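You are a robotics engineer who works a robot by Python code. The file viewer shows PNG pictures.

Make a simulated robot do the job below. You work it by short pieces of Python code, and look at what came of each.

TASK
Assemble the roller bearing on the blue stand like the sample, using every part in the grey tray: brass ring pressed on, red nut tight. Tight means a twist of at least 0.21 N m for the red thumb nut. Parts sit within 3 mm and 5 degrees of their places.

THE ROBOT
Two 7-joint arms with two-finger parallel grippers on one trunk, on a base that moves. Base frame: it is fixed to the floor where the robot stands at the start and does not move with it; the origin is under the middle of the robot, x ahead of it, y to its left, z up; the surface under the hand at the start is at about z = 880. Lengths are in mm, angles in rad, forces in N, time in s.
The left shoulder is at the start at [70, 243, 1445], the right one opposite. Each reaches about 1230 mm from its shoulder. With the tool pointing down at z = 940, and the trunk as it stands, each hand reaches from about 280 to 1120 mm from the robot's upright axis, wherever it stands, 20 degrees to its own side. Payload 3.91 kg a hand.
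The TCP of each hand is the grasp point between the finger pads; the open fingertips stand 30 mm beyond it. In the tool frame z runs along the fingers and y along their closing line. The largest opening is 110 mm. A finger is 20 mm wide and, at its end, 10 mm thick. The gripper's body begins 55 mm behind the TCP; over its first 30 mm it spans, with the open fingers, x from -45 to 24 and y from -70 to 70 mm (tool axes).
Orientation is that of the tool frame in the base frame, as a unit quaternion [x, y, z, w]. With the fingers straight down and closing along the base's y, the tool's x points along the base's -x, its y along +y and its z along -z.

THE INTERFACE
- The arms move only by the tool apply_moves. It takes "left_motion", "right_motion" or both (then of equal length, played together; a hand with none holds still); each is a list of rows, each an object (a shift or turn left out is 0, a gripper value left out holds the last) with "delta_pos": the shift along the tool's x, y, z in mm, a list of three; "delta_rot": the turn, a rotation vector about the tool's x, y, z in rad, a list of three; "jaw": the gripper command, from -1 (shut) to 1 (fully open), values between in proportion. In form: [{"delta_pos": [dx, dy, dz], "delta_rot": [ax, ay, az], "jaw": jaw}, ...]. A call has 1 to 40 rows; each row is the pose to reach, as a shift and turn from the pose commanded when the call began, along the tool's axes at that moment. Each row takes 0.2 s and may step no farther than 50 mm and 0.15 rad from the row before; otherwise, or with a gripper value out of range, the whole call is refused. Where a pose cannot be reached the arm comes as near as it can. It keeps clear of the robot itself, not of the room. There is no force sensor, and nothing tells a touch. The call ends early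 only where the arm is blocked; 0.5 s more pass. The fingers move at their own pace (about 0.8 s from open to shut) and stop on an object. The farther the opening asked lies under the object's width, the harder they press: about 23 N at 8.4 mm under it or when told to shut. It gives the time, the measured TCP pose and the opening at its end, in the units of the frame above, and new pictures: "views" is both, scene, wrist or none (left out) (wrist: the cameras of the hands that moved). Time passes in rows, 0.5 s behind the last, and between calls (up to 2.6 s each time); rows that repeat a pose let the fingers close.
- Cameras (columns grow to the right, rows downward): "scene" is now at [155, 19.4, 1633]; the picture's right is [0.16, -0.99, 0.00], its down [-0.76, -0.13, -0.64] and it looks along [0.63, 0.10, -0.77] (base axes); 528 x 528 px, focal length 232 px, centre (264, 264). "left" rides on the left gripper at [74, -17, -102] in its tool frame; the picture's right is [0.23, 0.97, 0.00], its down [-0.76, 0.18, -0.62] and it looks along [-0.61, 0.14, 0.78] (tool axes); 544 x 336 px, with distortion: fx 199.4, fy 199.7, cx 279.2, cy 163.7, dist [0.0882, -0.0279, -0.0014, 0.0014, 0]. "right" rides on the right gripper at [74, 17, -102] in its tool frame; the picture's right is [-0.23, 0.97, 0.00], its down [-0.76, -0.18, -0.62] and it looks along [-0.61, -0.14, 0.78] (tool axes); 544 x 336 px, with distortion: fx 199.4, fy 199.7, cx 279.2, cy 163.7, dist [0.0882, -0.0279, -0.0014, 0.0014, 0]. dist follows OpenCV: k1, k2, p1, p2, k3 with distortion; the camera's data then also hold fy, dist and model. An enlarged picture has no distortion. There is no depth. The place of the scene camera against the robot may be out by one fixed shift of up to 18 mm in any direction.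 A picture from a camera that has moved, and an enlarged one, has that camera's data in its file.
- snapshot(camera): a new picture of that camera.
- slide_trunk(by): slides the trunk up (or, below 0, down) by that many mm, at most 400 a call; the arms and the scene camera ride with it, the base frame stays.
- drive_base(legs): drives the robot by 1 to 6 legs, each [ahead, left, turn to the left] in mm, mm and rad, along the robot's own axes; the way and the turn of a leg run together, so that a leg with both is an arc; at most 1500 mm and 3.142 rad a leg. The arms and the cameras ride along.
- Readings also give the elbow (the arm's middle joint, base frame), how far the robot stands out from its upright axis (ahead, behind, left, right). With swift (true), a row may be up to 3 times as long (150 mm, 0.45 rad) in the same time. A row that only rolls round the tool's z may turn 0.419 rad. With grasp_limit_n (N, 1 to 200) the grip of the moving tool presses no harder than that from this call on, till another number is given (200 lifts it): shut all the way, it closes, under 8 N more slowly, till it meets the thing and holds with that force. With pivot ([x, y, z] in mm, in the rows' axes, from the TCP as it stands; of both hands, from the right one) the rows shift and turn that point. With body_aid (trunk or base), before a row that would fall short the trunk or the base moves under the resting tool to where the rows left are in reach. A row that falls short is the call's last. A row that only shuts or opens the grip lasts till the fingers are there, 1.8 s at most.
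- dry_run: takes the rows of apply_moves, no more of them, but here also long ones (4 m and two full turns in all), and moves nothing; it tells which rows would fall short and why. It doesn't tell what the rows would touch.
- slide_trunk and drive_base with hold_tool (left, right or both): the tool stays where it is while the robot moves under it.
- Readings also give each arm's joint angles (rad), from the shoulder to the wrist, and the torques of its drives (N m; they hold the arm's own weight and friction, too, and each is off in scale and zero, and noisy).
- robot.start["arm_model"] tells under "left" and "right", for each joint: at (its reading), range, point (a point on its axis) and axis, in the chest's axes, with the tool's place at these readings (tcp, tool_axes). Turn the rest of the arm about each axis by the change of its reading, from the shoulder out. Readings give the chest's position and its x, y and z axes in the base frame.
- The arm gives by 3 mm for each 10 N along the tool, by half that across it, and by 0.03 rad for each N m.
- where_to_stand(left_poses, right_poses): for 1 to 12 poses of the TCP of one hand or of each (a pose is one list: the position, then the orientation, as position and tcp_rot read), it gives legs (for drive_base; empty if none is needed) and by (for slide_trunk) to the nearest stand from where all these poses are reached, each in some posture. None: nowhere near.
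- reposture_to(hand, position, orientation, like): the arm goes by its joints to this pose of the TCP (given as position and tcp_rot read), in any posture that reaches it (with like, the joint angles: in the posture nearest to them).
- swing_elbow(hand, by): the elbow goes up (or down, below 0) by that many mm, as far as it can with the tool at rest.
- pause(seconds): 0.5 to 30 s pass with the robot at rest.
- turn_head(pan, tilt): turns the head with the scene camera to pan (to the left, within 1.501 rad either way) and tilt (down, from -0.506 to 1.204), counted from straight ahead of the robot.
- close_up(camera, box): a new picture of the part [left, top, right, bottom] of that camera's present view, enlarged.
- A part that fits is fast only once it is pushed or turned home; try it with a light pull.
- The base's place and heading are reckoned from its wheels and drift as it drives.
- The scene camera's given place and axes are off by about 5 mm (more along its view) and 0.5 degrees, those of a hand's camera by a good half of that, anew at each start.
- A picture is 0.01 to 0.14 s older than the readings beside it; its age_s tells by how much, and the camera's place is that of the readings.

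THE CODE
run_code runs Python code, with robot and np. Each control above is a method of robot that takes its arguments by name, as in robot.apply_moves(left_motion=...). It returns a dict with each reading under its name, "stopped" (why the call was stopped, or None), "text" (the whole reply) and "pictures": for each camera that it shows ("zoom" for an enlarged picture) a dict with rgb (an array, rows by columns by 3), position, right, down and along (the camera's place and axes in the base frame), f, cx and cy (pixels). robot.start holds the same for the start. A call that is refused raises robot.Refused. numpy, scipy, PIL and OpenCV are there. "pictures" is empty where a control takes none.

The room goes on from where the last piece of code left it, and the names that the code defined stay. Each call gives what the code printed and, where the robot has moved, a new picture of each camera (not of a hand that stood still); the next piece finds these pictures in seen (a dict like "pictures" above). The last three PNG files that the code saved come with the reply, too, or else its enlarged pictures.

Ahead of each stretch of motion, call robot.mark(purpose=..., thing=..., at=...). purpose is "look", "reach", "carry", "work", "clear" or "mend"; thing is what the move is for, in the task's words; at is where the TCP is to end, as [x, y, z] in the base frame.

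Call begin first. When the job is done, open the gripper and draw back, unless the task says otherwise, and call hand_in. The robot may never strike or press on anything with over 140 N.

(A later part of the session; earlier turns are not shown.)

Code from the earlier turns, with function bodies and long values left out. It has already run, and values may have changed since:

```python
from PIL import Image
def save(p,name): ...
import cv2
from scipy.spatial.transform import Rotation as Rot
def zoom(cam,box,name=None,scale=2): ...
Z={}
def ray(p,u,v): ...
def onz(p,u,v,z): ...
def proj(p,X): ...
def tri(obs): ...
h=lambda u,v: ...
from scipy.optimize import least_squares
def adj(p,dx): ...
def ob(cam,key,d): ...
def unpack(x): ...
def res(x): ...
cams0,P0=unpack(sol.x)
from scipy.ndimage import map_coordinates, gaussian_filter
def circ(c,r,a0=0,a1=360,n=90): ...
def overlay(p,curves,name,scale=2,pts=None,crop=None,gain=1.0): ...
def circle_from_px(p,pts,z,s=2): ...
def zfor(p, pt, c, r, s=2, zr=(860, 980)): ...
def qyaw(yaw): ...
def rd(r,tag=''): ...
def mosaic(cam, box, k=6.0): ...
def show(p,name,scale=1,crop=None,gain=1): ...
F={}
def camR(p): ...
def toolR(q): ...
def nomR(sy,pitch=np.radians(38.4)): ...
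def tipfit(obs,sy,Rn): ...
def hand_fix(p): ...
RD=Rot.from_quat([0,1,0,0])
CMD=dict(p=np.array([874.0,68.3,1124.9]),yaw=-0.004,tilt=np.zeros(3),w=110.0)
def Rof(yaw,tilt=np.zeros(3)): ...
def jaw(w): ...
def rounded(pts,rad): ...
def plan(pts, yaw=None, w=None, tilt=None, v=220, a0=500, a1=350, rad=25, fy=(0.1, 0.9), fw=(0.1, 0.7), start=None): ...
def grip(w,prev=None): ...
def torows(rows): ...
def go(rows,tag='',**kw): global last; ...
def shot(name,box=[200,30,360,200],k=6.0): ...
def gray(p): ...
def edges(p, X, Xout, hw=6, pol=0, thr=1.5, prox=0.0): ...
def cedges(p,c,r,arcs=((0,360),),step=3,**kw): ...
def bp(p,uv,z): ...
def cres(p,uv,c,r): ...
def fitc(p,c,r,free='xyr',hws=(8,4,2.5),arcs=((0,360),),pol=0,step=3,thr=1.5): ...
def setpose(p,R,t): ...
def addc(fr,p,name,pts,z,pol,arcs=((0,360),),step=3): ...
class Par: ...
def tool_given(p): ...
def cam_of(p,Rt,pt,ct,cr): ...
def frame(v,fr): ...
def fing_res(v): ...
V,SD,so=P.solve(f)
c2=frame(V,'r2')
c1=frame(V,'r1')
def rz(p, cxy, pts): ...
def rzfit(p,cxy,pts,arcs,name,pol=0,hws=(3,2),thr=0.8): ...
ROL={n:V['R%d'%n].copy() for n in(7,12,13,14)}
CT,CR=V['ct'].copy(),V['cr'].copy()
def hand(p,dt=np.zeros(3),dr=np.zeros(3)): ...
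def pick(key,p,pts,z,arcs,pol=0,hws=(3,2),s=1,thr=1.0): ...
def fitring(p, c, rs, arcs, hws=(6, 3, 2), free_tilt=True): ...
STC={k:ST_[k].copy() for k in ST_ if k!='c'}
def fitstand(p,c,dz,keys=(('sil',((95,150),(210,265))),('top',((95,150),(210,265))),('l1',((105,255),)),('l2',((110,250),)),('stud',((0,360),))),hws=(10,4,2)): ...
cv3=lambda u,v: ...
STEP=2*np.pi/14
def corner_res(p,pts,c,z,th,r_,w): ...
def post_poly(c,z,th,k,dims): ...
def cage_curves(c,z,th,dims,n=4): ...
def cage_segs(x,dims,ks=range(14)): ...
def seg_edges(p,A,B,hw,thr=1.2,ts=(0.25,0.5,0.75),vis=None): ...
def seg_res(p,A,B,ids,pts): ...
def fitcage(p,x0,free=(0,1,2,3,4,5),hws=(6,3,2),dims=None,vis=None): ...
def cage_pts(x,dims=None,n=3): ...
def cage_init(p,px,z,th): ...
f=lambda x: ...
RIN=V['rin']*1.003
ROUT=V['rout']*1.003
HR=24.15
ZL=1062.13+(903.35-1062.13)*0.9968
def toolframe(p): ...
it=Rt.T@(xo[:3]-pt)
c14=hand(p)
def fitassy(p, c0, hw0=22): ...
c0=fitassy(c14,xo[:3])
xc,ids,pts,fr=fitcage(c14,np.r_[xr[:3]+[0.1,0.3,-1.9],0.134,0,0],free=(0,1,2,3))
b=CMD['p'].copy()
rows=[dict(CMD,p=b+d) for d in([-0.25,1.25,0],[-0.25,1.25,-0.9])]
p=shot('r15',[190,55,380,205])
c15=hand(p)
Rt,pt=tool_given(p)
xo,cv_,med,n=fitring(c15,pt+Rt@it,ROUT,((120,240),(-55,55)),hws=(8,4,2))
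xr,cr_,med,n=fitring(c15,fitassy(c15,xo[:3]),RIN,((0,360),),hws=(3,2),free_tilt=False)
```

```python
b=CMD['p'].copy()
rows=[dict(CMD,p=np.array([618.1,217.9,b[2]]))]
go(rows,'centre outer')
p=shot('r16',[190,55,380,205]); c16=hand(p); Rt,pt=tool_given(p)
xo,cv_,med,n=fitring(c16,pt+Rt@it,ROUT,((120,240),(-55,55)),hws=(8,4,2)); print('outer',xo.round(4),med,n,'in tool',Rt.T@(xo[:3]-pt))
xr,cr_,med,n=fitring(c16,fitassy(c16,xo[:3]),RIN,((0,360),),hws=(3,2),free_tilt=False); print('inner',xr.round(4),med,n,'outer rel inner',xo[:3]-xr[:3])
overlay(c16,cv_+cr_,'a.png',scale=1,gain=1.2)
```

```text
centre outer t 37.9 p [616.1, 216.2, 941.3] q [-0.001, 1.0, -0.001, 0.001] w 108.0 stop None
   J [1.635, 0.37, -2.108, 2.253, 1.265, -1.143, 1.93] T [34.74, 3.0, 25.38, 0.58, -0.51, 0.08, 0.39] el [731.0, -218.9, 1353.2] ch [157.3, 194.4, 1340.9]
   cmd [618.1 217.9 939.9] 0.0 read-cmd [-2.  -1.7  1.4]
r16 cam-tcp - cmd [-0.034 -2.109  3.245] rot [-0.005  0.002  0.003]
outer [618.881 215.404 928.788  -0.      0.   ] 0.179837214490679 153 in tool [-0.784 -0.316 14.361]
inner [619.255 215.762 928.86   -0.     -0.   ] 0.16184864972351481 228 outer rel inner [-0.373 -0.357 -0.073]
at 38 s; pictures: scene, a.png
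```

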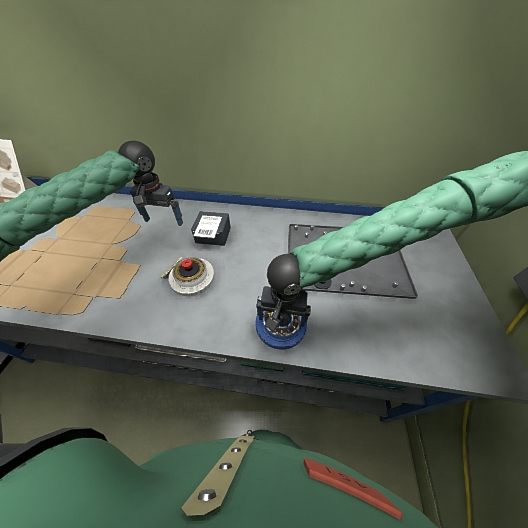

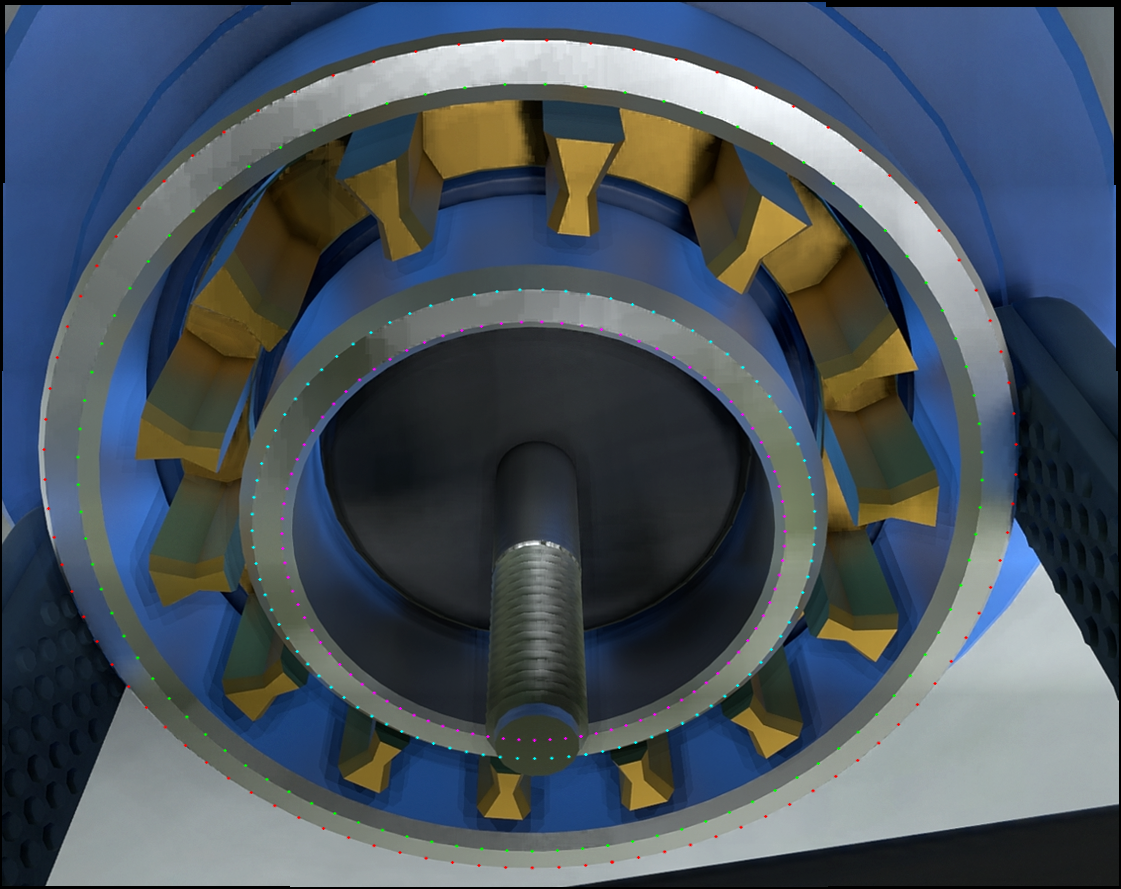

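```python
def clearance(n,yaw,others,w=24):
    R=np.array([[np.cos(yaw),np.sin(yaw)],[-np.sin(yaw),np.cos(yaw)]]); m=99
    for c,r_ in others:
        q=np.abs(R@(c-ROL[n])); d=np.array([max(q[0]-10,0),max(q[1]-(w/2+11),w/2-q[1],0)]); m=min(m,np.linalg.norm(d)-r_)
    return m
FIX=[(np.array([798.,99.]),13),(np.array([939.,-12.]),17)]
for yaw in(-0.6,-0.3,0,0.3,0.6,0.9):
    print(yaw,{n:round(clearance(n,yaw,[(ROL[m],7) for m in ROL if m!=n]+FIX),1) for n in sorted(ROL)})
# tray rim: its near left corner seen by the scene camera and by the hand camera at the start
print(tri([(adj(Z['tl_s'],cams0['s']),22/2,965/2),(adj(Z['c_r'],cams0['r']),768/2,38/2)]),P0[9])
show(F['s1'],'a.png',scale=5,crop=(0,1450,900,2350),gain=1.4)
r7c=np.r_[V['R7'],V['zrol']]
q=dict(c2); q['rgb']=c2['rgb'][830:990,1110:1270]; q['cx']-=1110; q['cy']-=830; q.pop('g')
overlay(q,[circ(r7c,5.8,n=30),circ(r7c-[0,0,1],6.8,n=30),circ(r7c-[0,0,18],6.8,n=30)],'b.png',scale=5,gain=1.5)
```

```text
-0.6 {1: np.float64(26.8), 2: np.float64(28.0), 3: np.float64(26.8), 4: np.float64(7.3), 5: np.float64(7.3), 6: np.float64(39.7), 7: np.float64(23.7), 8: np.float64(12.1), 9: np.float64(0.1), 10: np.float64(0.1), 11: np.float64(14.0), 12: np.float64(7.3), 13: np.float64(7.3), 14: np.float64(80.8)}
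-0.3 {1: np.float64(24.9), 2: np.float64(27.2), 3: np.float64(24.9), 4: np.float64(2.2), 5: np.float64(2.2), 6: np.float64(40.9), 7: np.float64(17.9), 8: np.float64(18.4), 9: np.float64(2.0), 10: np.float64(2.0), 11: np.float64(8.0), 12: np.float64(8.0), 13: np.float64(8.9), 14: np.float64(77.6)}
0 {1: np.float64(26.4), 2: np.float64(26.4), 3: np.float64(26.4), 4: np.float64(3.3), 5: np.float64(3.3), 6: np.float64(41.0), 7: np.float64(14.7), 8: np.float64(22.9), 9: np.float64(1.5), 10: np.float64(1.5), 11: np.float64(3.1), 12: np.float64(3.1), 13: np.float64(7.1), 14: np.float64(77.1)}
0.3 {1: np.float64(31.1), 2: np.float64(21.3), 3: np.float64(21.3), 4: np.float64(3.8), 5: np.float64(3.8), 6: np.float64(39.7), 7: np.float64(15.4), 8: np.float64(24.5), 9: np.float64(0.5), 10: np.float64(0.5), 11: np.float64(4.2), 12: np.float64(4.2), 13: np.float64(8.2), 14: np.float64(79.0)}
0.6 {1: np.float64(33.1), 2: np.float64(17.2), 3: np.float64(17.2), 4: np.float64(1.9), 5: np.float64(1.9), 6: np.float64(41.8), 7: np.float64(16.4), 8: np.float64(20.5), 9: np.float64(6.0), 10: np.float64(6.0), 11: np.float64(4.7), 12: np.float64(4.7), 13: np.float64(13.8), 14: np.float64(77.2)}
0.9 {1: np.float64(35.4), 2: np.float64(17.3), 3: np.float64(17.3), 4: np.float64(5.4), 5: np.float64(5.4), 6: np.float64(39.6), 7: np.float64(14.5), 8: np.float64(14.4), 9: np.float64(11.6), 10: np.float64(11.6), 11: np.float64(2.8), 12: np.float64(2.8), 13: np.float64(19.4), 14: np.float64(77.5)}
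(array([753.74 , 208.048, 893.91 ]), [0.009825027677731281, 0.009825027677769792]) [781.857 194.605 904.344]
at 38 s; pictures: a.png, b.png
```

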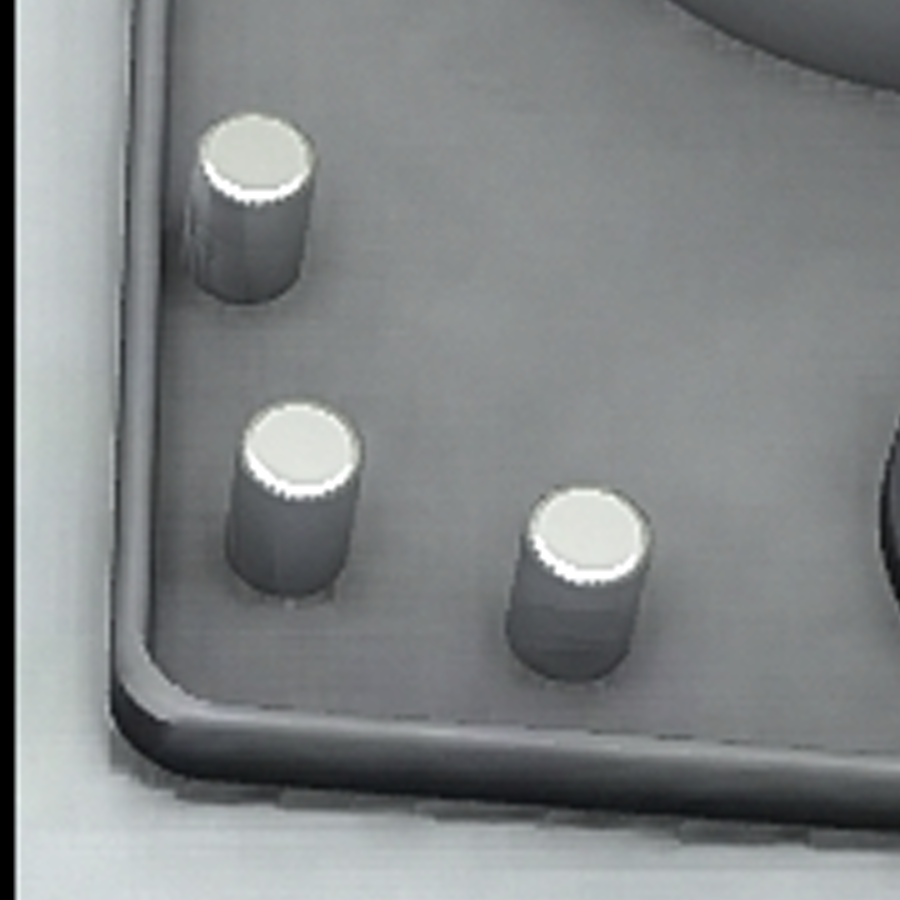

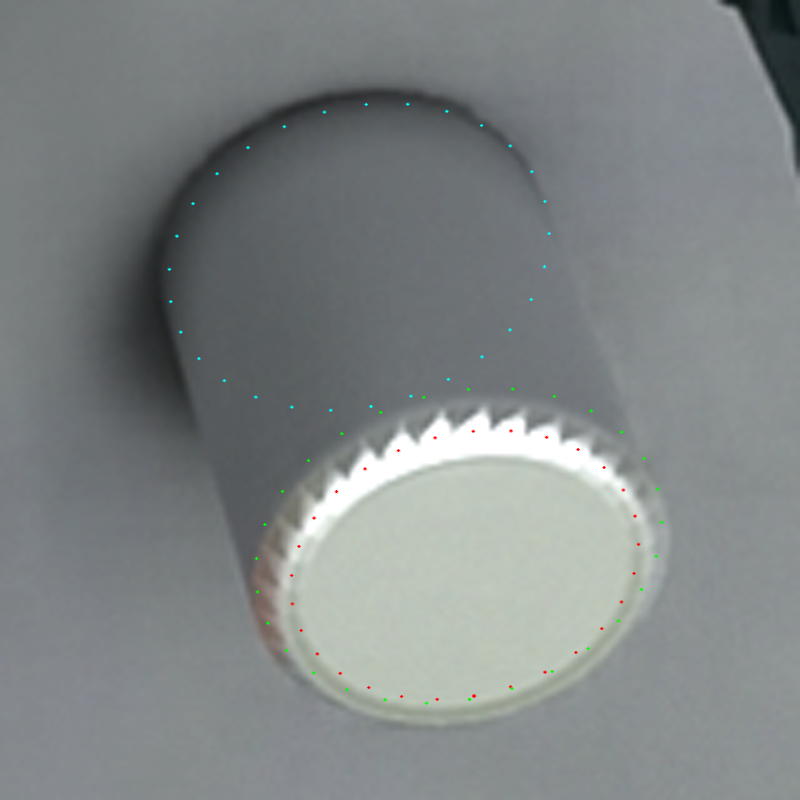

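```python
robot.mark(purpose='clear',thing='outer ring',at=[619,217,1000])
p0=CMD['p'].copy(); hv=np.r_[ROL[7]+[0.3,0.2],940.5]
rows=grip(110); rows+=[dict(rows[-1],p=p0+[0,0,4]),dict(rows[-1],p=p0+[0,0,16]),dict(rows[-1],p=p0+[0,0,40])]
rr=plan([p0+[0,0,66],[hv[0],hv[1],985],hv],rad=[22,32],w=26,fw=(0.3,1),a0=3000,a1=250,start=rows[-1])
rows+=rr; print(len(rows),np.array([np.r_[s['p'],s['w']] for s in rows]).round())
robot.mark(purpose='reach',thing='roller',at=list(np.r_[ROL[7],925]))
go(rows,'hover R7')
p=shot('r17',[235,85,325,175]); show(p,'a.png',scale=2,gain=1.3)
F['s4']=mosaic('scene',[250,292,312,354]); show(F['s4'],'c.png',2)
```

```text
16 [[ 618.  218.  940.  110.]
 [ 618.  218.  944.  110.]
 [ 618.  218.  956.  110.]
 [ 618.  218.  980.  110.]
 [ 633.  209. 1005.  110.]
 [ 668.  187. 1002.  110.]
 [ 703.  166. 1000.  110.]
 [ 738.  144.  997.   26.]
 [ 773.  123.  995.   26.]
 [ 808.  101.  992.   26.]
 [ 843.   80.  990.   26.]
 [ 877.   59.  987.   26.]
 [ 903.   43.  980.   26.]
 [ 911.   38.  960.   26.]
 [ 912.   38.  946.   26.]
 [ 912.   38.  940.   26.]]
hover R7 t 41.5 p [909.3, 36.5, 939.6] q [-0.003, 1.0, 0.001, -0.001] w 25.9 stop None
   J [1.672, 0.63, -2.101, 1.763, 1.557, -1.087, 1.107] T [41.86, 0.44, 29.17, -4.37, -0.15, 0.34, 0.33] el [670.1, -343.1, 1366.9] ch [159.4, 193.0, 1339.4]
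   cmd [911.812  37.69  940.5  ] 0.0 read-cmd [-2.512 -1.19  -0.9  ]
r17 cam-tcp - cmd [-0.905 -0.528  0.625] rot [0.002 0.006 0.006]
at 42 s; pictures: scene, right, a.png, c.png
```

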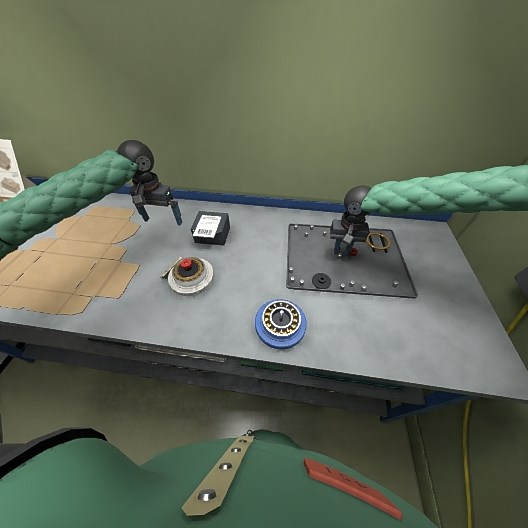

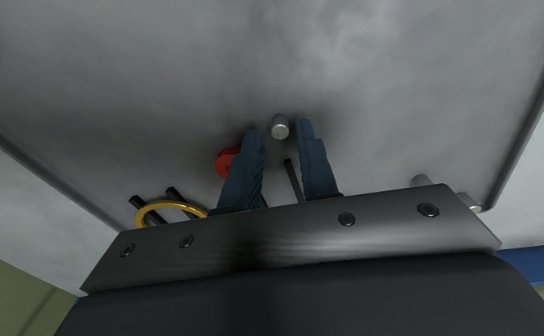

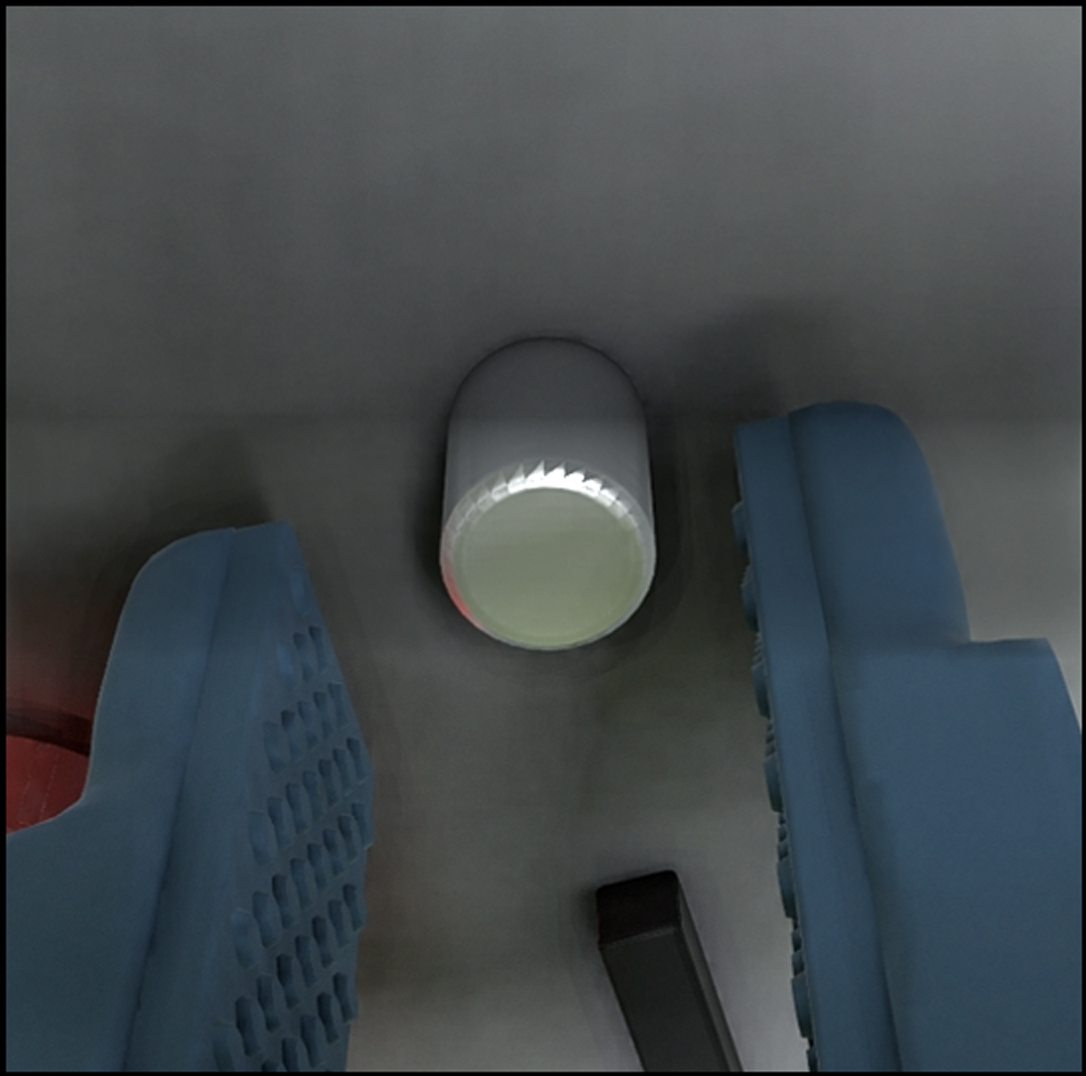

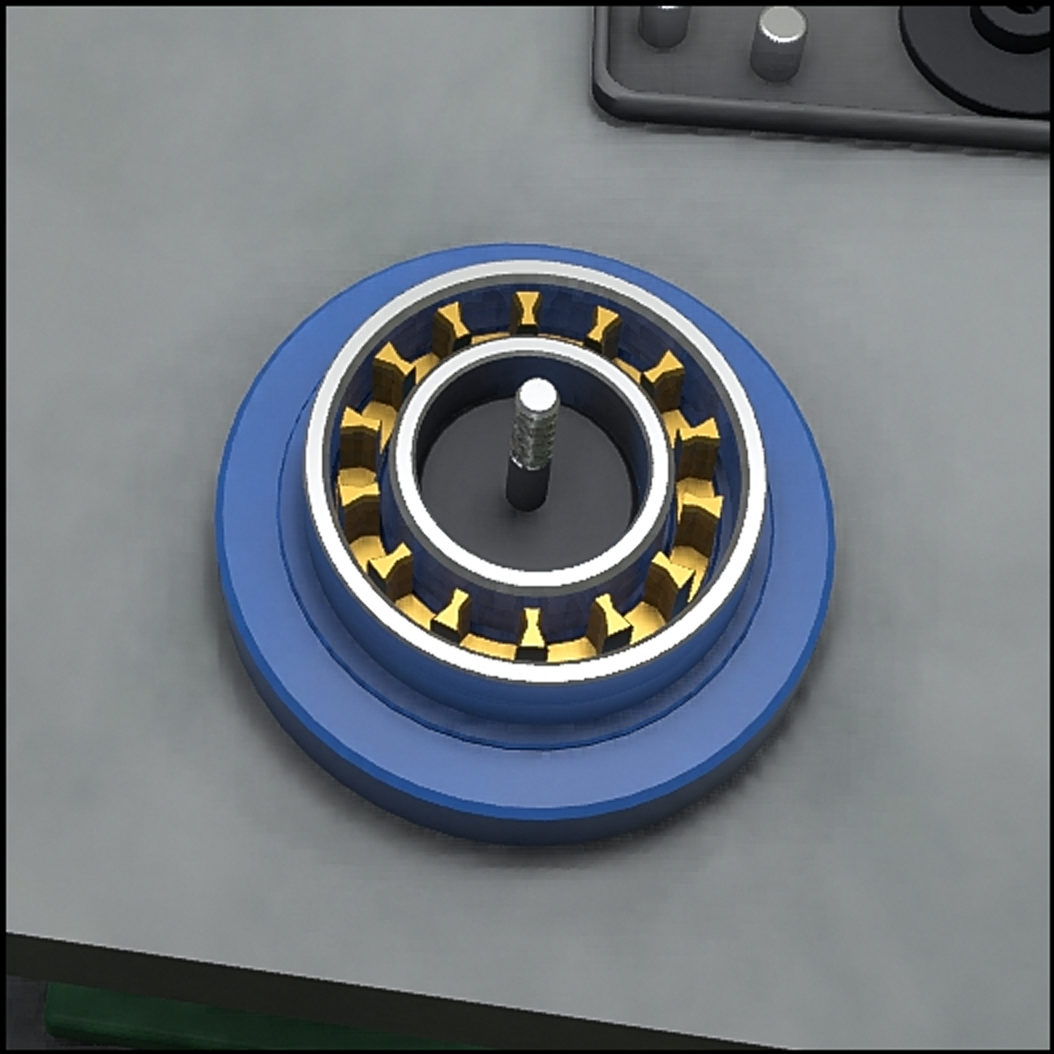

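```python
RR,RL,RC=7.0,20.0,1.5
def roller_cloud(rr=None,rl=None):
    rr=rr or RR; rl=rl or RL; o=[]
    for a in np.radians([0,30,60,90]):
        r_=rr-RC+RC*np.sin(a); z=RC-RC*np.cos(a); o+=[circ([0,0,-z],r_,0,355,72),circ([0,0,z-rl],r_,0,355,72)]
    return np.concatenate(o)
def rpose(x,X): return X@Rot.from_rotvec([x[3],x[4],0]).as_matrix().T+x[:3]
def sil(p,x,cloud,n=90):
    uv=proj(p,rpose(x,cloud)); h=cv2.convexHull(uv.astype(np.float32),returnPoints=False)[:,0]; h=np.r_[h,h[0]]
    d=np.r_[0,np.cumsum(np.linalg.norm(np.diff(uv[h],axis=0),axis=1))]; s=np.linspace(0,d[-1],n,endpoint=False)
    f=lambda s:np.stack([np.interp(s%d[-1],d,cloud[h][:,k]) for k in range(3)],1)
    X=f(s); t=proj(p,rpose(x,f(s+2)))-proj(p,rpose(x,f(s-2))); nn=np.stack([t[:,1],-t[:,0]],1); nn/=np.linalg.norm(nn,axis=1)[:,None]
    return X,nn
def probe(p,uv,nn,hw,thr=1.0,prox=0.7):
    g=gray(p); s=np.arange(-hw-1,hw+1.01,0.25); sd=s[4:-4]; tt=np.stack([-nn[:,1],nn[:,0]],1); prof=0
    for o in(-1.2,0,1.2):
        Q=uv[:,None]+s[None,:,None]*nn[:,None]+o*tt[:,None]-0.5
        prof=prof+np.stack([map_coordinates(g[...,k],[Q[...,1],Q[...,0]],order=1,mode='nearest') for k in range(3)],-1)/3
    d=np.linalg.norm(prof[:,8:]-prof[:,:-8],axis=2)/3.46; j=np.argmax(d*np.exp(-prox*(sd/hw)**2),1)
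    ok=(d[np.arange(len(j)),j]>thr)&(j>1)&(j<len(sd)-2)&(uv[:,0]>hw+4)&(uv[:,1]>hw+4)&(uv[:,0]<g.shape[1]-hw-4)&(uv[:,1]<g.shape[0]-hw-4)
    return uv+sd[j][:,None]*nn,ok
def gradmap(p,cap=25):
    if 'G' not in p:
        g=cv2.GaussianBlur(gray(p),(0,0),1.0); p['G']=(cv2.Sobel(g,cv2.CV_32F,1,0)/8,cv2.Sobel(g,cv2.CV_32F,0,1)/8)
    return p['G']
def score(p,uv,nn,cap=4):
    gx,gy=gradmap(p); u=np.clip(uv[...,0].astype(int),0,gx.shape[1]-1); v=np.clip(uv[...,1].astype(int),0,gx.shape[0]-1)
    return np.minimum(np.linalg.norm(gx[v,u]*nn[...,:1]+gy[v,u]*nn[...,1:],axis=-1)/1.73,cap).sum(-1)
def fitroller(p,x0,free=(0,1,2),hws=(3,2,1.5),mask=None,search=(4,4,3),prior=None,cloud=None):
    x=np.array(x0,float); free=list(free); cloud=roller_cloud() if cloud is None else cloud
    def model(x):
        X,nn=sil(p,x,cloud); C=circ([0,0,0],RR-RC,100,260,20); t=np.gradient(proj(p,rpose(x,C)),axis=0); n2=np.stack([t[:,1],-t[:,0]],1); n2/=np.linalg.norm(n2,axis=1)[:,None]
        X=np.r_[X,C]; nn=np.r_[nn,n2]
        if mask is not None: k=mask(rpose(x,X)); X,nn=X[k],nn[k]
        return X,nn
    if search:
        X,nn=model(x); W=rpose(x,X); view=(x[:3]-p['position'])/abs(x[2]-p['position'][2])
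        D=np.array([[dx,dy,0]-view*dz for dx in np.arange(-search[0],search[0]+.01,.15) for dy in np.arange(-search[1],search[1]+.01,.15) for dz in np.arange(-search[2],search[2]+.01,1.5)])
        sc_=score(p,proj(p,(W[None]+D[:,None]).reshape(-1,3)).reshape(len(D),-1,2),nn[None]); x[:3]+=D[np.argmax(sc_)]
    xp=np.array(x0,float)
    for hw in hws:
        X,nn=model(x); e,ok=probe(p,proj(p,rpose(x,X)),nn,hw)
        def f(y):
            z=x.copy(); z[free]=y; r_=((proj(p,rpose(z,X))-e)*nn).sum(1)[ok]
            return np.r_[r_,np.repeat((z-xp)/np.array(prior)/10,100)] if prior else r_
        s=least_squares(f,x[free],loss='cauchy',f_scale=0.5,x_scale=np.array([1,1,1,.05,.05])[free]); x[free]=s.x
    r_=s.fun[:ok.sum()]
    return x,rpose(x,X),e[ok],float(np.median(np.abs(r_))),float((np.abs(r_)<0.8).sum()/len(X))
def cropped(p,X,half):
    u,v=proj(p,X)[0]; l=int(max(0,u-half)); t=int(max(0,v-half)); q={k:p[k] for k in p if k not in('g','G')}
    q['rgb']=p['rgb'][t:int(v+half),l:int(u+half)]; q['cx']=p['cx']-l; q['cy']=p['cy']-t; return q
c17=hand(F['r17']); Rt,pt=tool_given(F['r17'])
x,W,e,med,k=fitroller(c17,np.r_[pt+Rt@[0,0,38],0,0]); print(x,med,k,'in tool',Rt.T@(x[:3]-pt))
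for rl in(19,19.5,20,20.5):
    x2,W2,e,med,k=fitroller(c17,x,search=None,cloud=roller_cloud(7,rl)); print(rl,x2,med,k)
overlay(cropped(c17,x[:3]-[0,0,10],110),[W],'a.png',scale=5,gain=1.3)
# has the arm crept since the last call?
p=shot('r17b',[235,85,325,175]); x3,W,e,med,k=fitroller(hand(p),x,search=None); print(x3-x)
```

```text
[910.791  37.381 905.389   0.      0.   ] 0.23986614440837195 0.9818181818181818 in tool [ 0.049  0.135 35.736]
19 [910.958  37.353 905.123   0.      0.   ] 0.2775078673551288 0.9545454545454546
19.5 [911.454  37.243 904.306   0.      0.   ] 0.2533398706986097 0.9363636363636364
20 [910.778  37.387 905.435   0.      0.   ] 0.2485049837668315 0.9727272727272728
20.5 [911.364  37.276 904.446   0.      0.   ] 0.238245928133998 0.9818181818181818
r17b cam-tcp - cmd [-0.905 -0.528  0.625] rot [0.002 0.006 0.006]
[-0.001  0.007  0.023  0.     0.   ]
at 42 s; pictures: a.png
```

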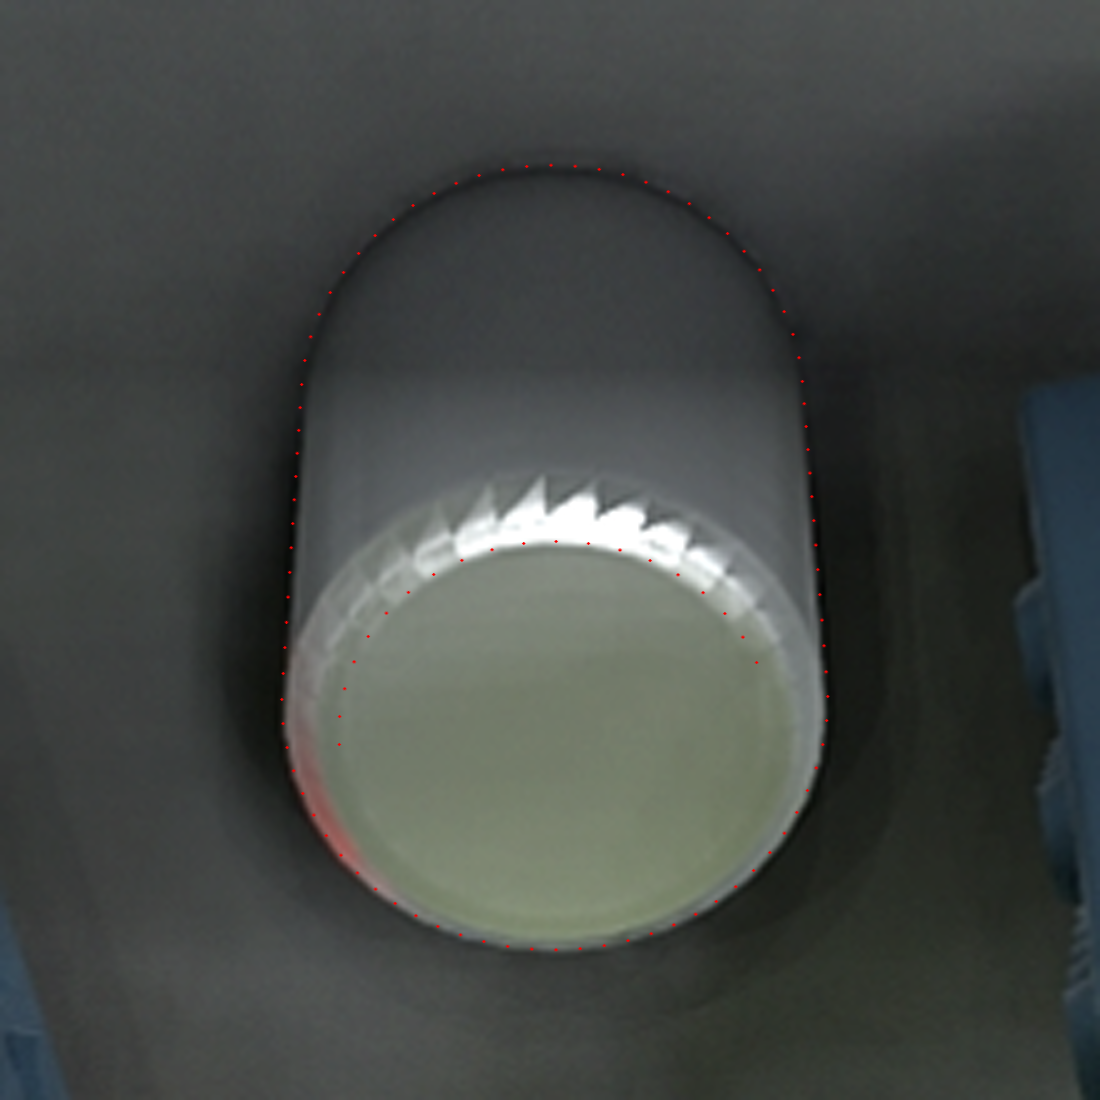

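```python
AX=np.array([619.0,217.6])   # commanded xy at which the TCP is on the bearing's axis
ZT=925.7                     # commanded z at which the TCP is level with the rings' tops
TH=0.134; RP=40.85
def pocket(k,th=None): a=(TH if th is None else th)+(k+0.5)*STEP; return RP*np.array([np.cos(a),np.sin(a)])
def segdist(a,b,c): t=np.clip((c-a)@(b-a)/((b-a)@(b-a)),0,1); return np.linalg.norm(a+t*(b-a)-c)
def carry_rows(k,inhand=np.array([0,0,22.]),yaw=0.0):
    g=CMD['p'].copy(); hv=np.r_[AX+pocket(k)-Rof(yaw).apply(inhand)[:2],ZT+inhand[2]+RL+4]
    zc=1012 if segdist(g[:2],hv[:2],AX)<40 else 995
    u=(g[:2]-hv[:2]); u/=np.linalg.norm(u)
    return plan([g+[0,0,45],np.r_[hv[:2]+u*85,zc],np.r_[hv[:2],zc],hv],rad=[28,40,min(24,zc-hv[2]-6)],a0=450,a1=220,yaw=yaw,fy=(0.15,0.8))
g=CMD['p']+[0,0.4,-14.0]
rows=plan([g],a0=300,a1=200); rows+=grip(0,rows)
go(rows,'grip R7')
p=shot('r18',[250,115,315,170]); show(p,'b.png',scale=2,gain=1.4)
if 12.5<last['right_width']<14.5:
    robot.mark(purpose='carry',thing='roller',at=list(np.r_[AX+pocket(12),959]))
    rows=carry_rows(12); print(len(rows)); go(rows,'R7 over pocket')
    p=shot('r19',[180,0,380,190]); show(p,'a.png',gain=1.2)
```

```text
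grip R7 t 43.1 p [911.3, 36.4, 925.2] q [-0.003, 1.0, 0.0, -0.002] w 12.7 stop None
   J [1.662, 0.621, -2.117, 1.751, 1.552, -1.068, 1.108] T [41.27, 2.47, 28.36, -4.21, -0.14, -0.15, 0.47] el [672.7, -341.4, 1360.0] ch [159.4, 193.2, 1339.9]
   cmd [911.812  38.09  926.5  ] 0.0 read-cmd [-0.512 -1.69  -1.3  ]
r18 cam-tcp - cmd [-1.398 -1.934  0.923] rot [-0.001  0.006  0.004]
12
R7 over pocket t 45.9 p [654.0, 195.8, 971.4] q [-0.003, 1.0, 0.0, -0.002] w 12.7 stop None
   J [1.686, 0.44, -2.086, 2.236, 1.349, -1.14, 1.812] T [35.38, 0.44, 25.31, -1.98, -0.08, -0.02, 0.46] el [716.7, -254.6, 1382.0] ch [158.2, 194.4, 1341.0]
   cmd [654.054 196.626 971.7  ] 0.0 read-cmd [-0.054 -0.826 -0.3  ]
r19 cam-tcp - cmd [ 0.192 -0.633  0.368] rot [-0.     0.007  0.004]
at 46 s; pictures: scene, right, b.png, a.png
```

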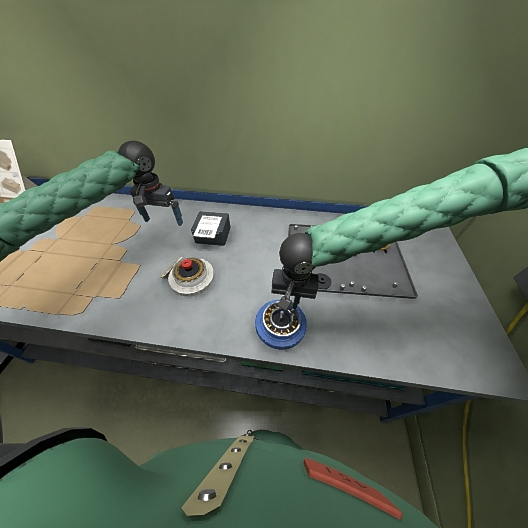

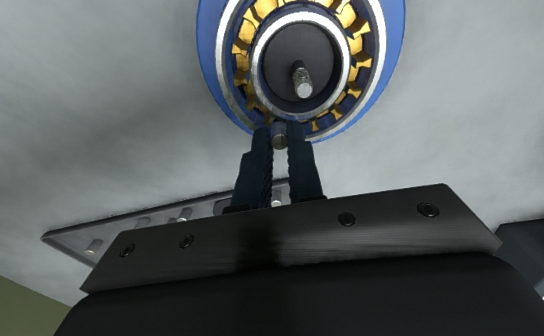

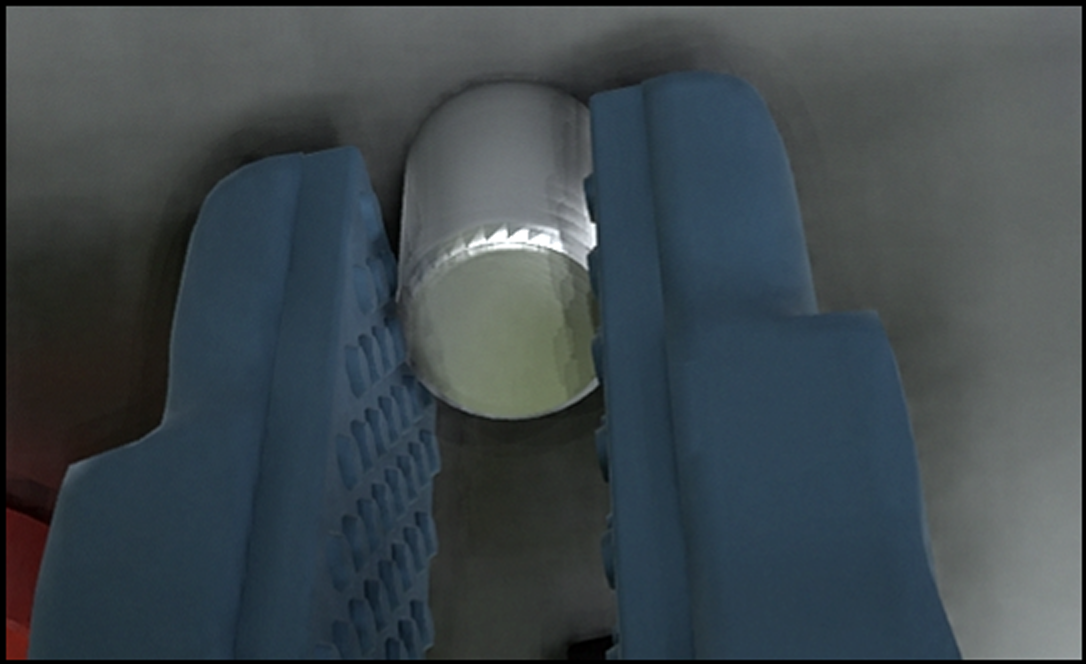

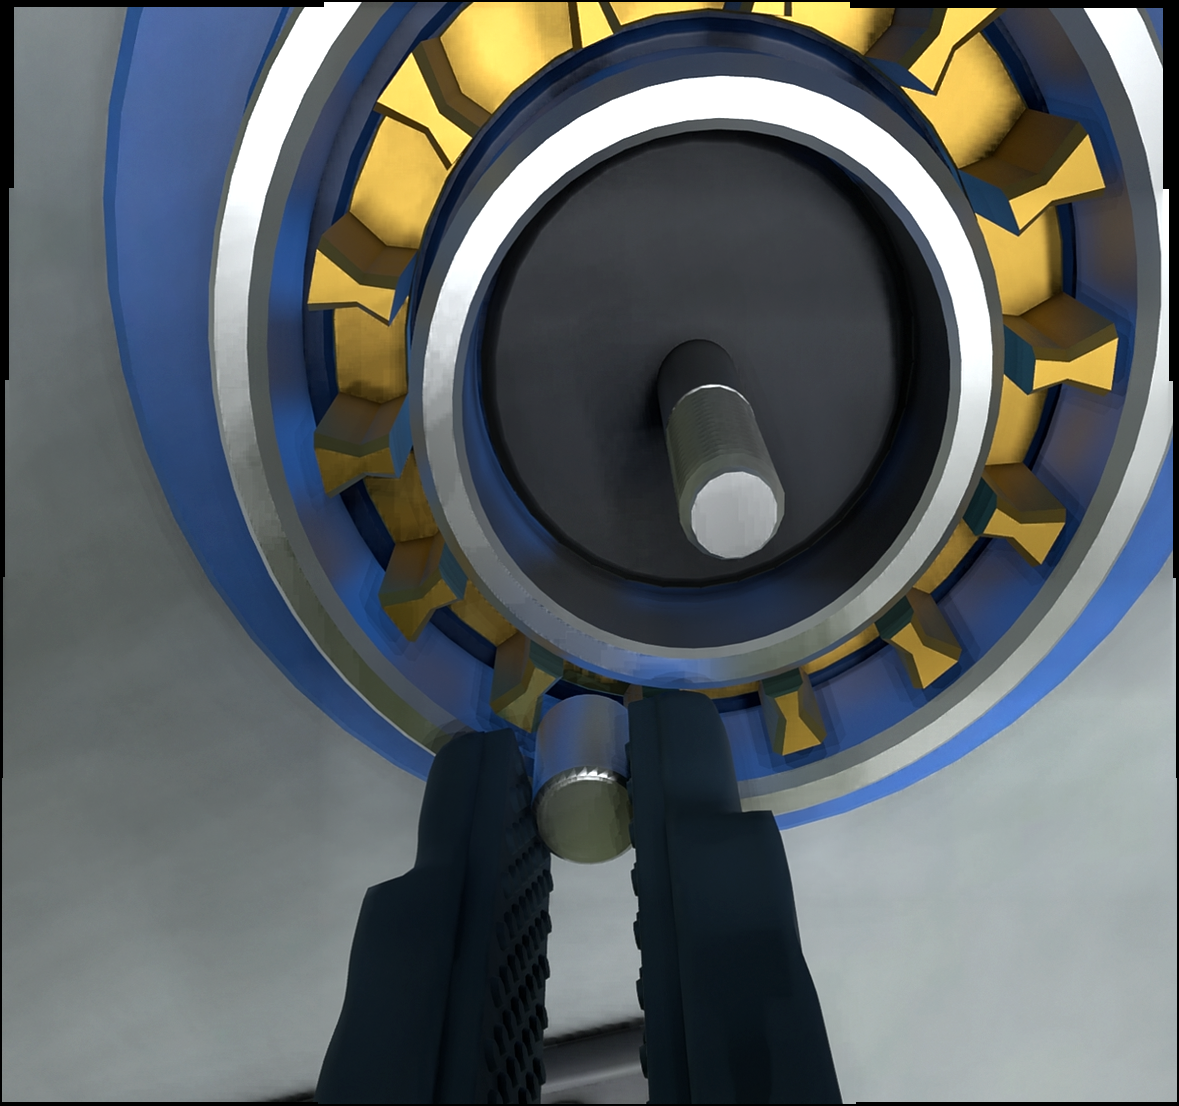

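```python
views=[(c1,7),(c1,12),(c1,13),(c1,14),(c2,7),(c2,12),(c2,13)]
pos={n:V['R%d'%n].copy() for n in(7,12,13,14)}; rr,rl,ztop=6.85,19.5,904.0
RR,RL=rr,rl
for cam,n in views[4:]:
    x,W,e,med,k=fitroller(cam,np.r_[pos[n],ztop,0,0],free=(0,1),search=(1.5,1.5,0)); print(n,x,med,k); pos[n]=x[:2]
def reshape(X,rr0,rl0,rr,rl):
    Y=X.copy(); r_=np.linalg.norm(X[:,:2],axis=1,keepdims=True); Y[:,:2]*=(r_+rr-rr0)/r_; Y[:,2]-=(rl-rl0)*np.clip((-X[:,2]-1.5)/(rl0-3),0,1); return Y
for hw in(3,2,1.5,1.5):
    obs=[]
    for cam,n in views:
        x=np.r_[pos[n],ztop,0,0]; X,nn=sil(cam,x,roller_cloud(rr,rl)); e,ok=probe(cam,proj(cam,rpose(x,X)),nn,hw); obs.append((cam,n,X[ok],nn[ok],e[ok]))
    ns=list(pos)
    def f(y):
        return np.concatenate([((proj(cam,reshape(X,rr,rl,y[0],y[1])+np.r_[y[3+2*ns.index(n):5+2*ns.index(n)],y[2]])-e)*nn).sum(1) for cam,n,X,nn,e in obs])
    s=least_squares(f,np.r_[rr,rl,ztop,np.concatenate([pos[n] for n in ns])],loss='cauchy',f_scale=0.5); rr,rl,ztop=s.x[:3]
    for i,n in enumerate(ns): pos[n]=s.x[3+2*i:5+2*i]
    print(s.x[:3],'floor',ztop-rl,np.median(np.abs(s.fun)))
ims=[]
for cam,n in views[4:]:
    x=np.r_[pos[n],ztop,0,0]; X,nn=sil(cam,x,roller_cloud(rr,rl)); overlay(cropped(cam,x[:3]-[0,0,8],95),[rpose(x,X),circ(x[:3],rr-1.5,n=30)],'t.png',scale=3,gain=1.4); ims.append(np.array(Image.open('t.png')))
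Image.fromarray(np.hstack(ims)).save('a.png')
```

```text
7 [911.854  37.382 904.      0.      0.   ] 0.21700693520019423 0.8454545454545455
12 [794.943   1.446 904.      0.      0.   ] 0.44081006822974034 0.6272727272727273
13 [782.994 -35.528 904.      0.      0.   ] 0.2654236419437514 0.8272727272727273
[  6.888  19.251 903.962] floor 884.7115291400266 0.5248476413424508
[  6.901  19.125 903.939] floor 884.8139685070582 0.37589104551529484
[  6.915  19.032 903.967] floor 884.9349887448909 0.29440407724643036
[  6.929  18.956 904.005] floor 885.0491279715509 0.3154420969318151
at 46 s; pictures: t.png, a.png
```

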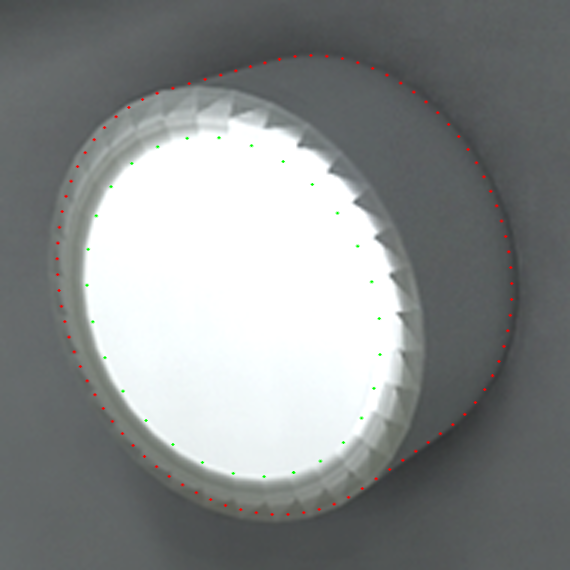

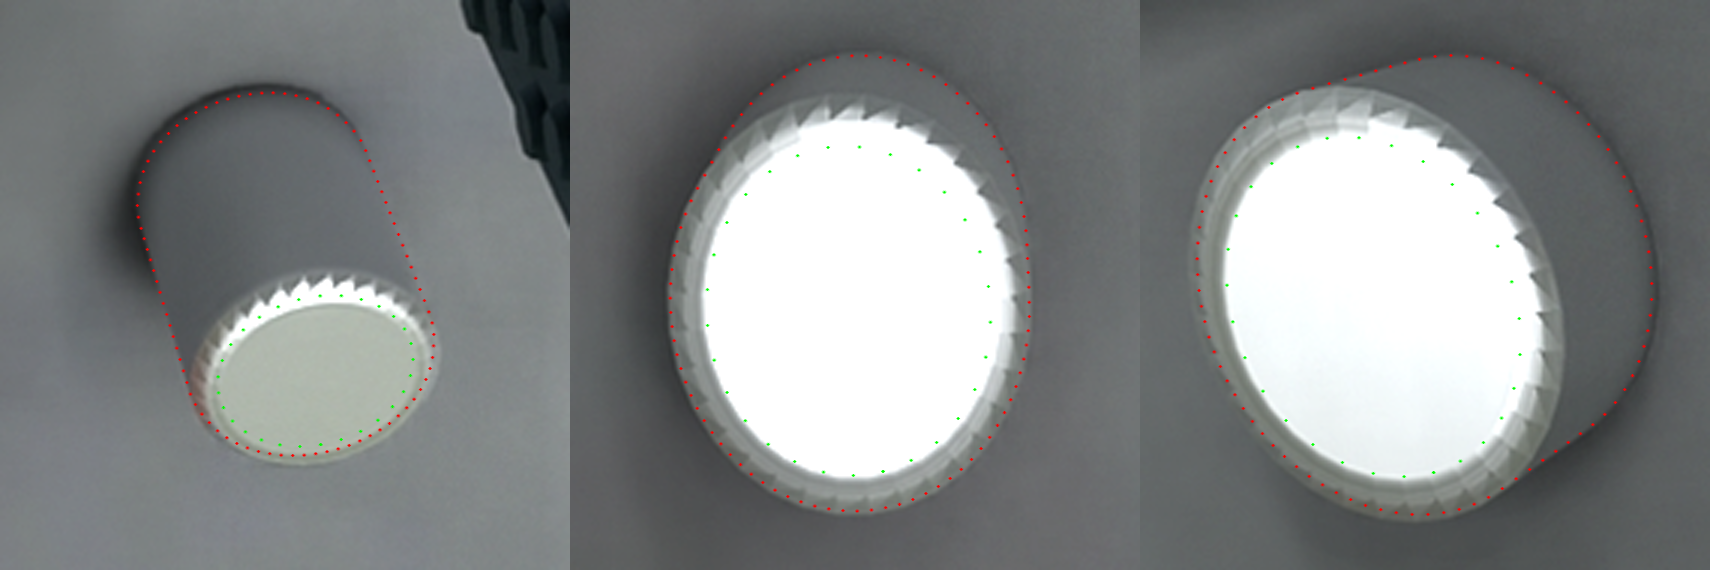

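```python
rr,rl,ztop=7.0,20.1,904.7; RR,RL=rr,rl
for cam,n in views[4:]:
    x,W,e,med,k=fitroller(cam,np.r_[pos[n],ztop,0,0],free=(0,1),search=(1.5,1.5,0)); print(n,x,med,k); pos[n]=x[:2]
for hw in(2,1.5,1.5):
    obs=[]
    for cam,n in views[4:]:
        x=np.r_[pos[n],ztop,0,0]; X,nn=sil(cam,x,roller_cloud(rr,rl)); e,ok=probe(cam,proj(cam,rpose(x,X)),nn,hw); obs.append((cam,n,X[ok],nn[ok],e[ok]))
    def f(y):
        return np.r_[np.concatenate([((proj(cam,reshape(X,rr,rl,y[0],y[1])+np.r_[y[2+2*ns.index(n):4+2*ns.index(n)],884.6+y[1]])-e)*nn).sum(1) for cam,n,X,nn,e in obs]),y[-2:]-pos[14]]
    s=least_squares(f,np.r_[rr,rl,np.concatenate([pos[n] for n in ns])],loss='cauchy',f_scale=0.5); rr,rl=s.x[:2]; ztop=884.6+rl
    for i,n in enumerate(ns): pos[n]=s.x[2+2*i:4+2*i]
    print(s.x[:2],np.median(np.abs(s.fun)))
ims=[]
for cam,n in views[4:]:
    x=np.r_[pos[n],ztop,0,0]; X,nn=sil(cam,x,roller_cloud(rr,rl)); overlay(cropped(cam,x[:3]-[0,0,8],95),[rpose(x,X),circ(x[:3],rr-1.5,n=30)],'/tmp/t.png',scale=3,gain=1.4); ims.append(np.array(Image.open('/tmp/t.png')))
Image.fromarray(np.hstack(ims)).save('a.png')
RR,RL=7.0,20.0
def hullmask(p,boxes,grow=5):
    m=np.zeros(p['rgb'].shape[:2],np.uint8)
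    for B in boxes:
        uv=proj(p,B); cv2.fillConvexPoly(m,cv2.convexHull(np.clip(uv,-5000,5000).astype(np.int32)),1)
    if grow: m=cv2.dilate(m,np.ones((2*grow+1,2*grow+1),np.uint8))
    def vis(X):
        uv=proj(p,X).astype(int); ok=(uv[:,0]>8)&(uv[:,1]>8)&(uv[:,0]<m.shape[1]-8)&(uv[:,1]<m.shape[0]-8)
        o=np.zeros(len(uv),bool); o[ok]=m[uv[ok,1],uv[ok,0]]==0; return o
    return vis
def box(xs,ys,zs): return np.array([[x,y,z] for x in xs for y in ys for z in zs],float)
def finger_boxes(Rt,pt,w,sides=(-1,1)):
    return [box((-10,10),(s*w/2,s*(w/2+t)),zs)@Rt.T+pt for s in sides for t,zs in((10.5,(5,30)),(15.5,(-60,12)))]
def held_roller(p,x0t,free=(0,1,2,4),search=(3,0.6,3)):
    # in the tool frame (z flipped up so that the roller hangs below its top)
    Rf=RD.as_matrix(); q=cam_of(p,Rf,np.zeros(3),CT,CR); w=p['rd']['right_width']
    vis=hullmask(q,finger_boxes(Rf,np.zeros(3),w,(1,)),3)
    x,W,e,med,k=fitroller(q,np.r_[Rf@x0t,0,0],free=free,mask=vis,search=search)
    return x,W,med,k,q
for fr in('r18','r19'):
    for free in((0,1,2),(0,1,2,3,4)):
        x,W,med,k,q=held_roller(F[fr],[0,-0.3,22],free); print(fr,x,med,k)
    overlay(cropped(q,x[:3]-[0,0,10],110),[W],'b.png' if fr=='r18' else 'c.png',scale=4,gain=1.5)
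```

```text
7 [910.875  37.179 904.7     0.      0.   ] 0.45631900290763017 0.7454545454545455
12 [795.177   1.544 904.7     0.      0.   ] 0.2587532407264689 0.8818181818181818
13 [783.096 -35.583 904.7     0.      0.   ] 0.2569430040898124 0.9181818181818182
[ 6.968 20.025] 0.17140356545289231
[ 6.961 19.991] 0.1332924616524988
[ 6.959 19.969] 0.1856044951825072
r18 [  1.557  -0.33  -23.998   0.      0.   ] 0.19550856343897627 0.881578947368421
r18 [  0.457  -0.044 -22.52   -0.002  -0.023] 0.025782346908492 0.9605263157894737
r19 [  0.582  -0.044 -22.708   0.      0.   ] 0.08660952943890303 0.9078947368421053
r19 [  0.534  -0.037 -22.636   0.     -0.001] 0.09242406539472314 0.9078947368421053
at 46 s; pictures: a.png, b.png, c.png
```

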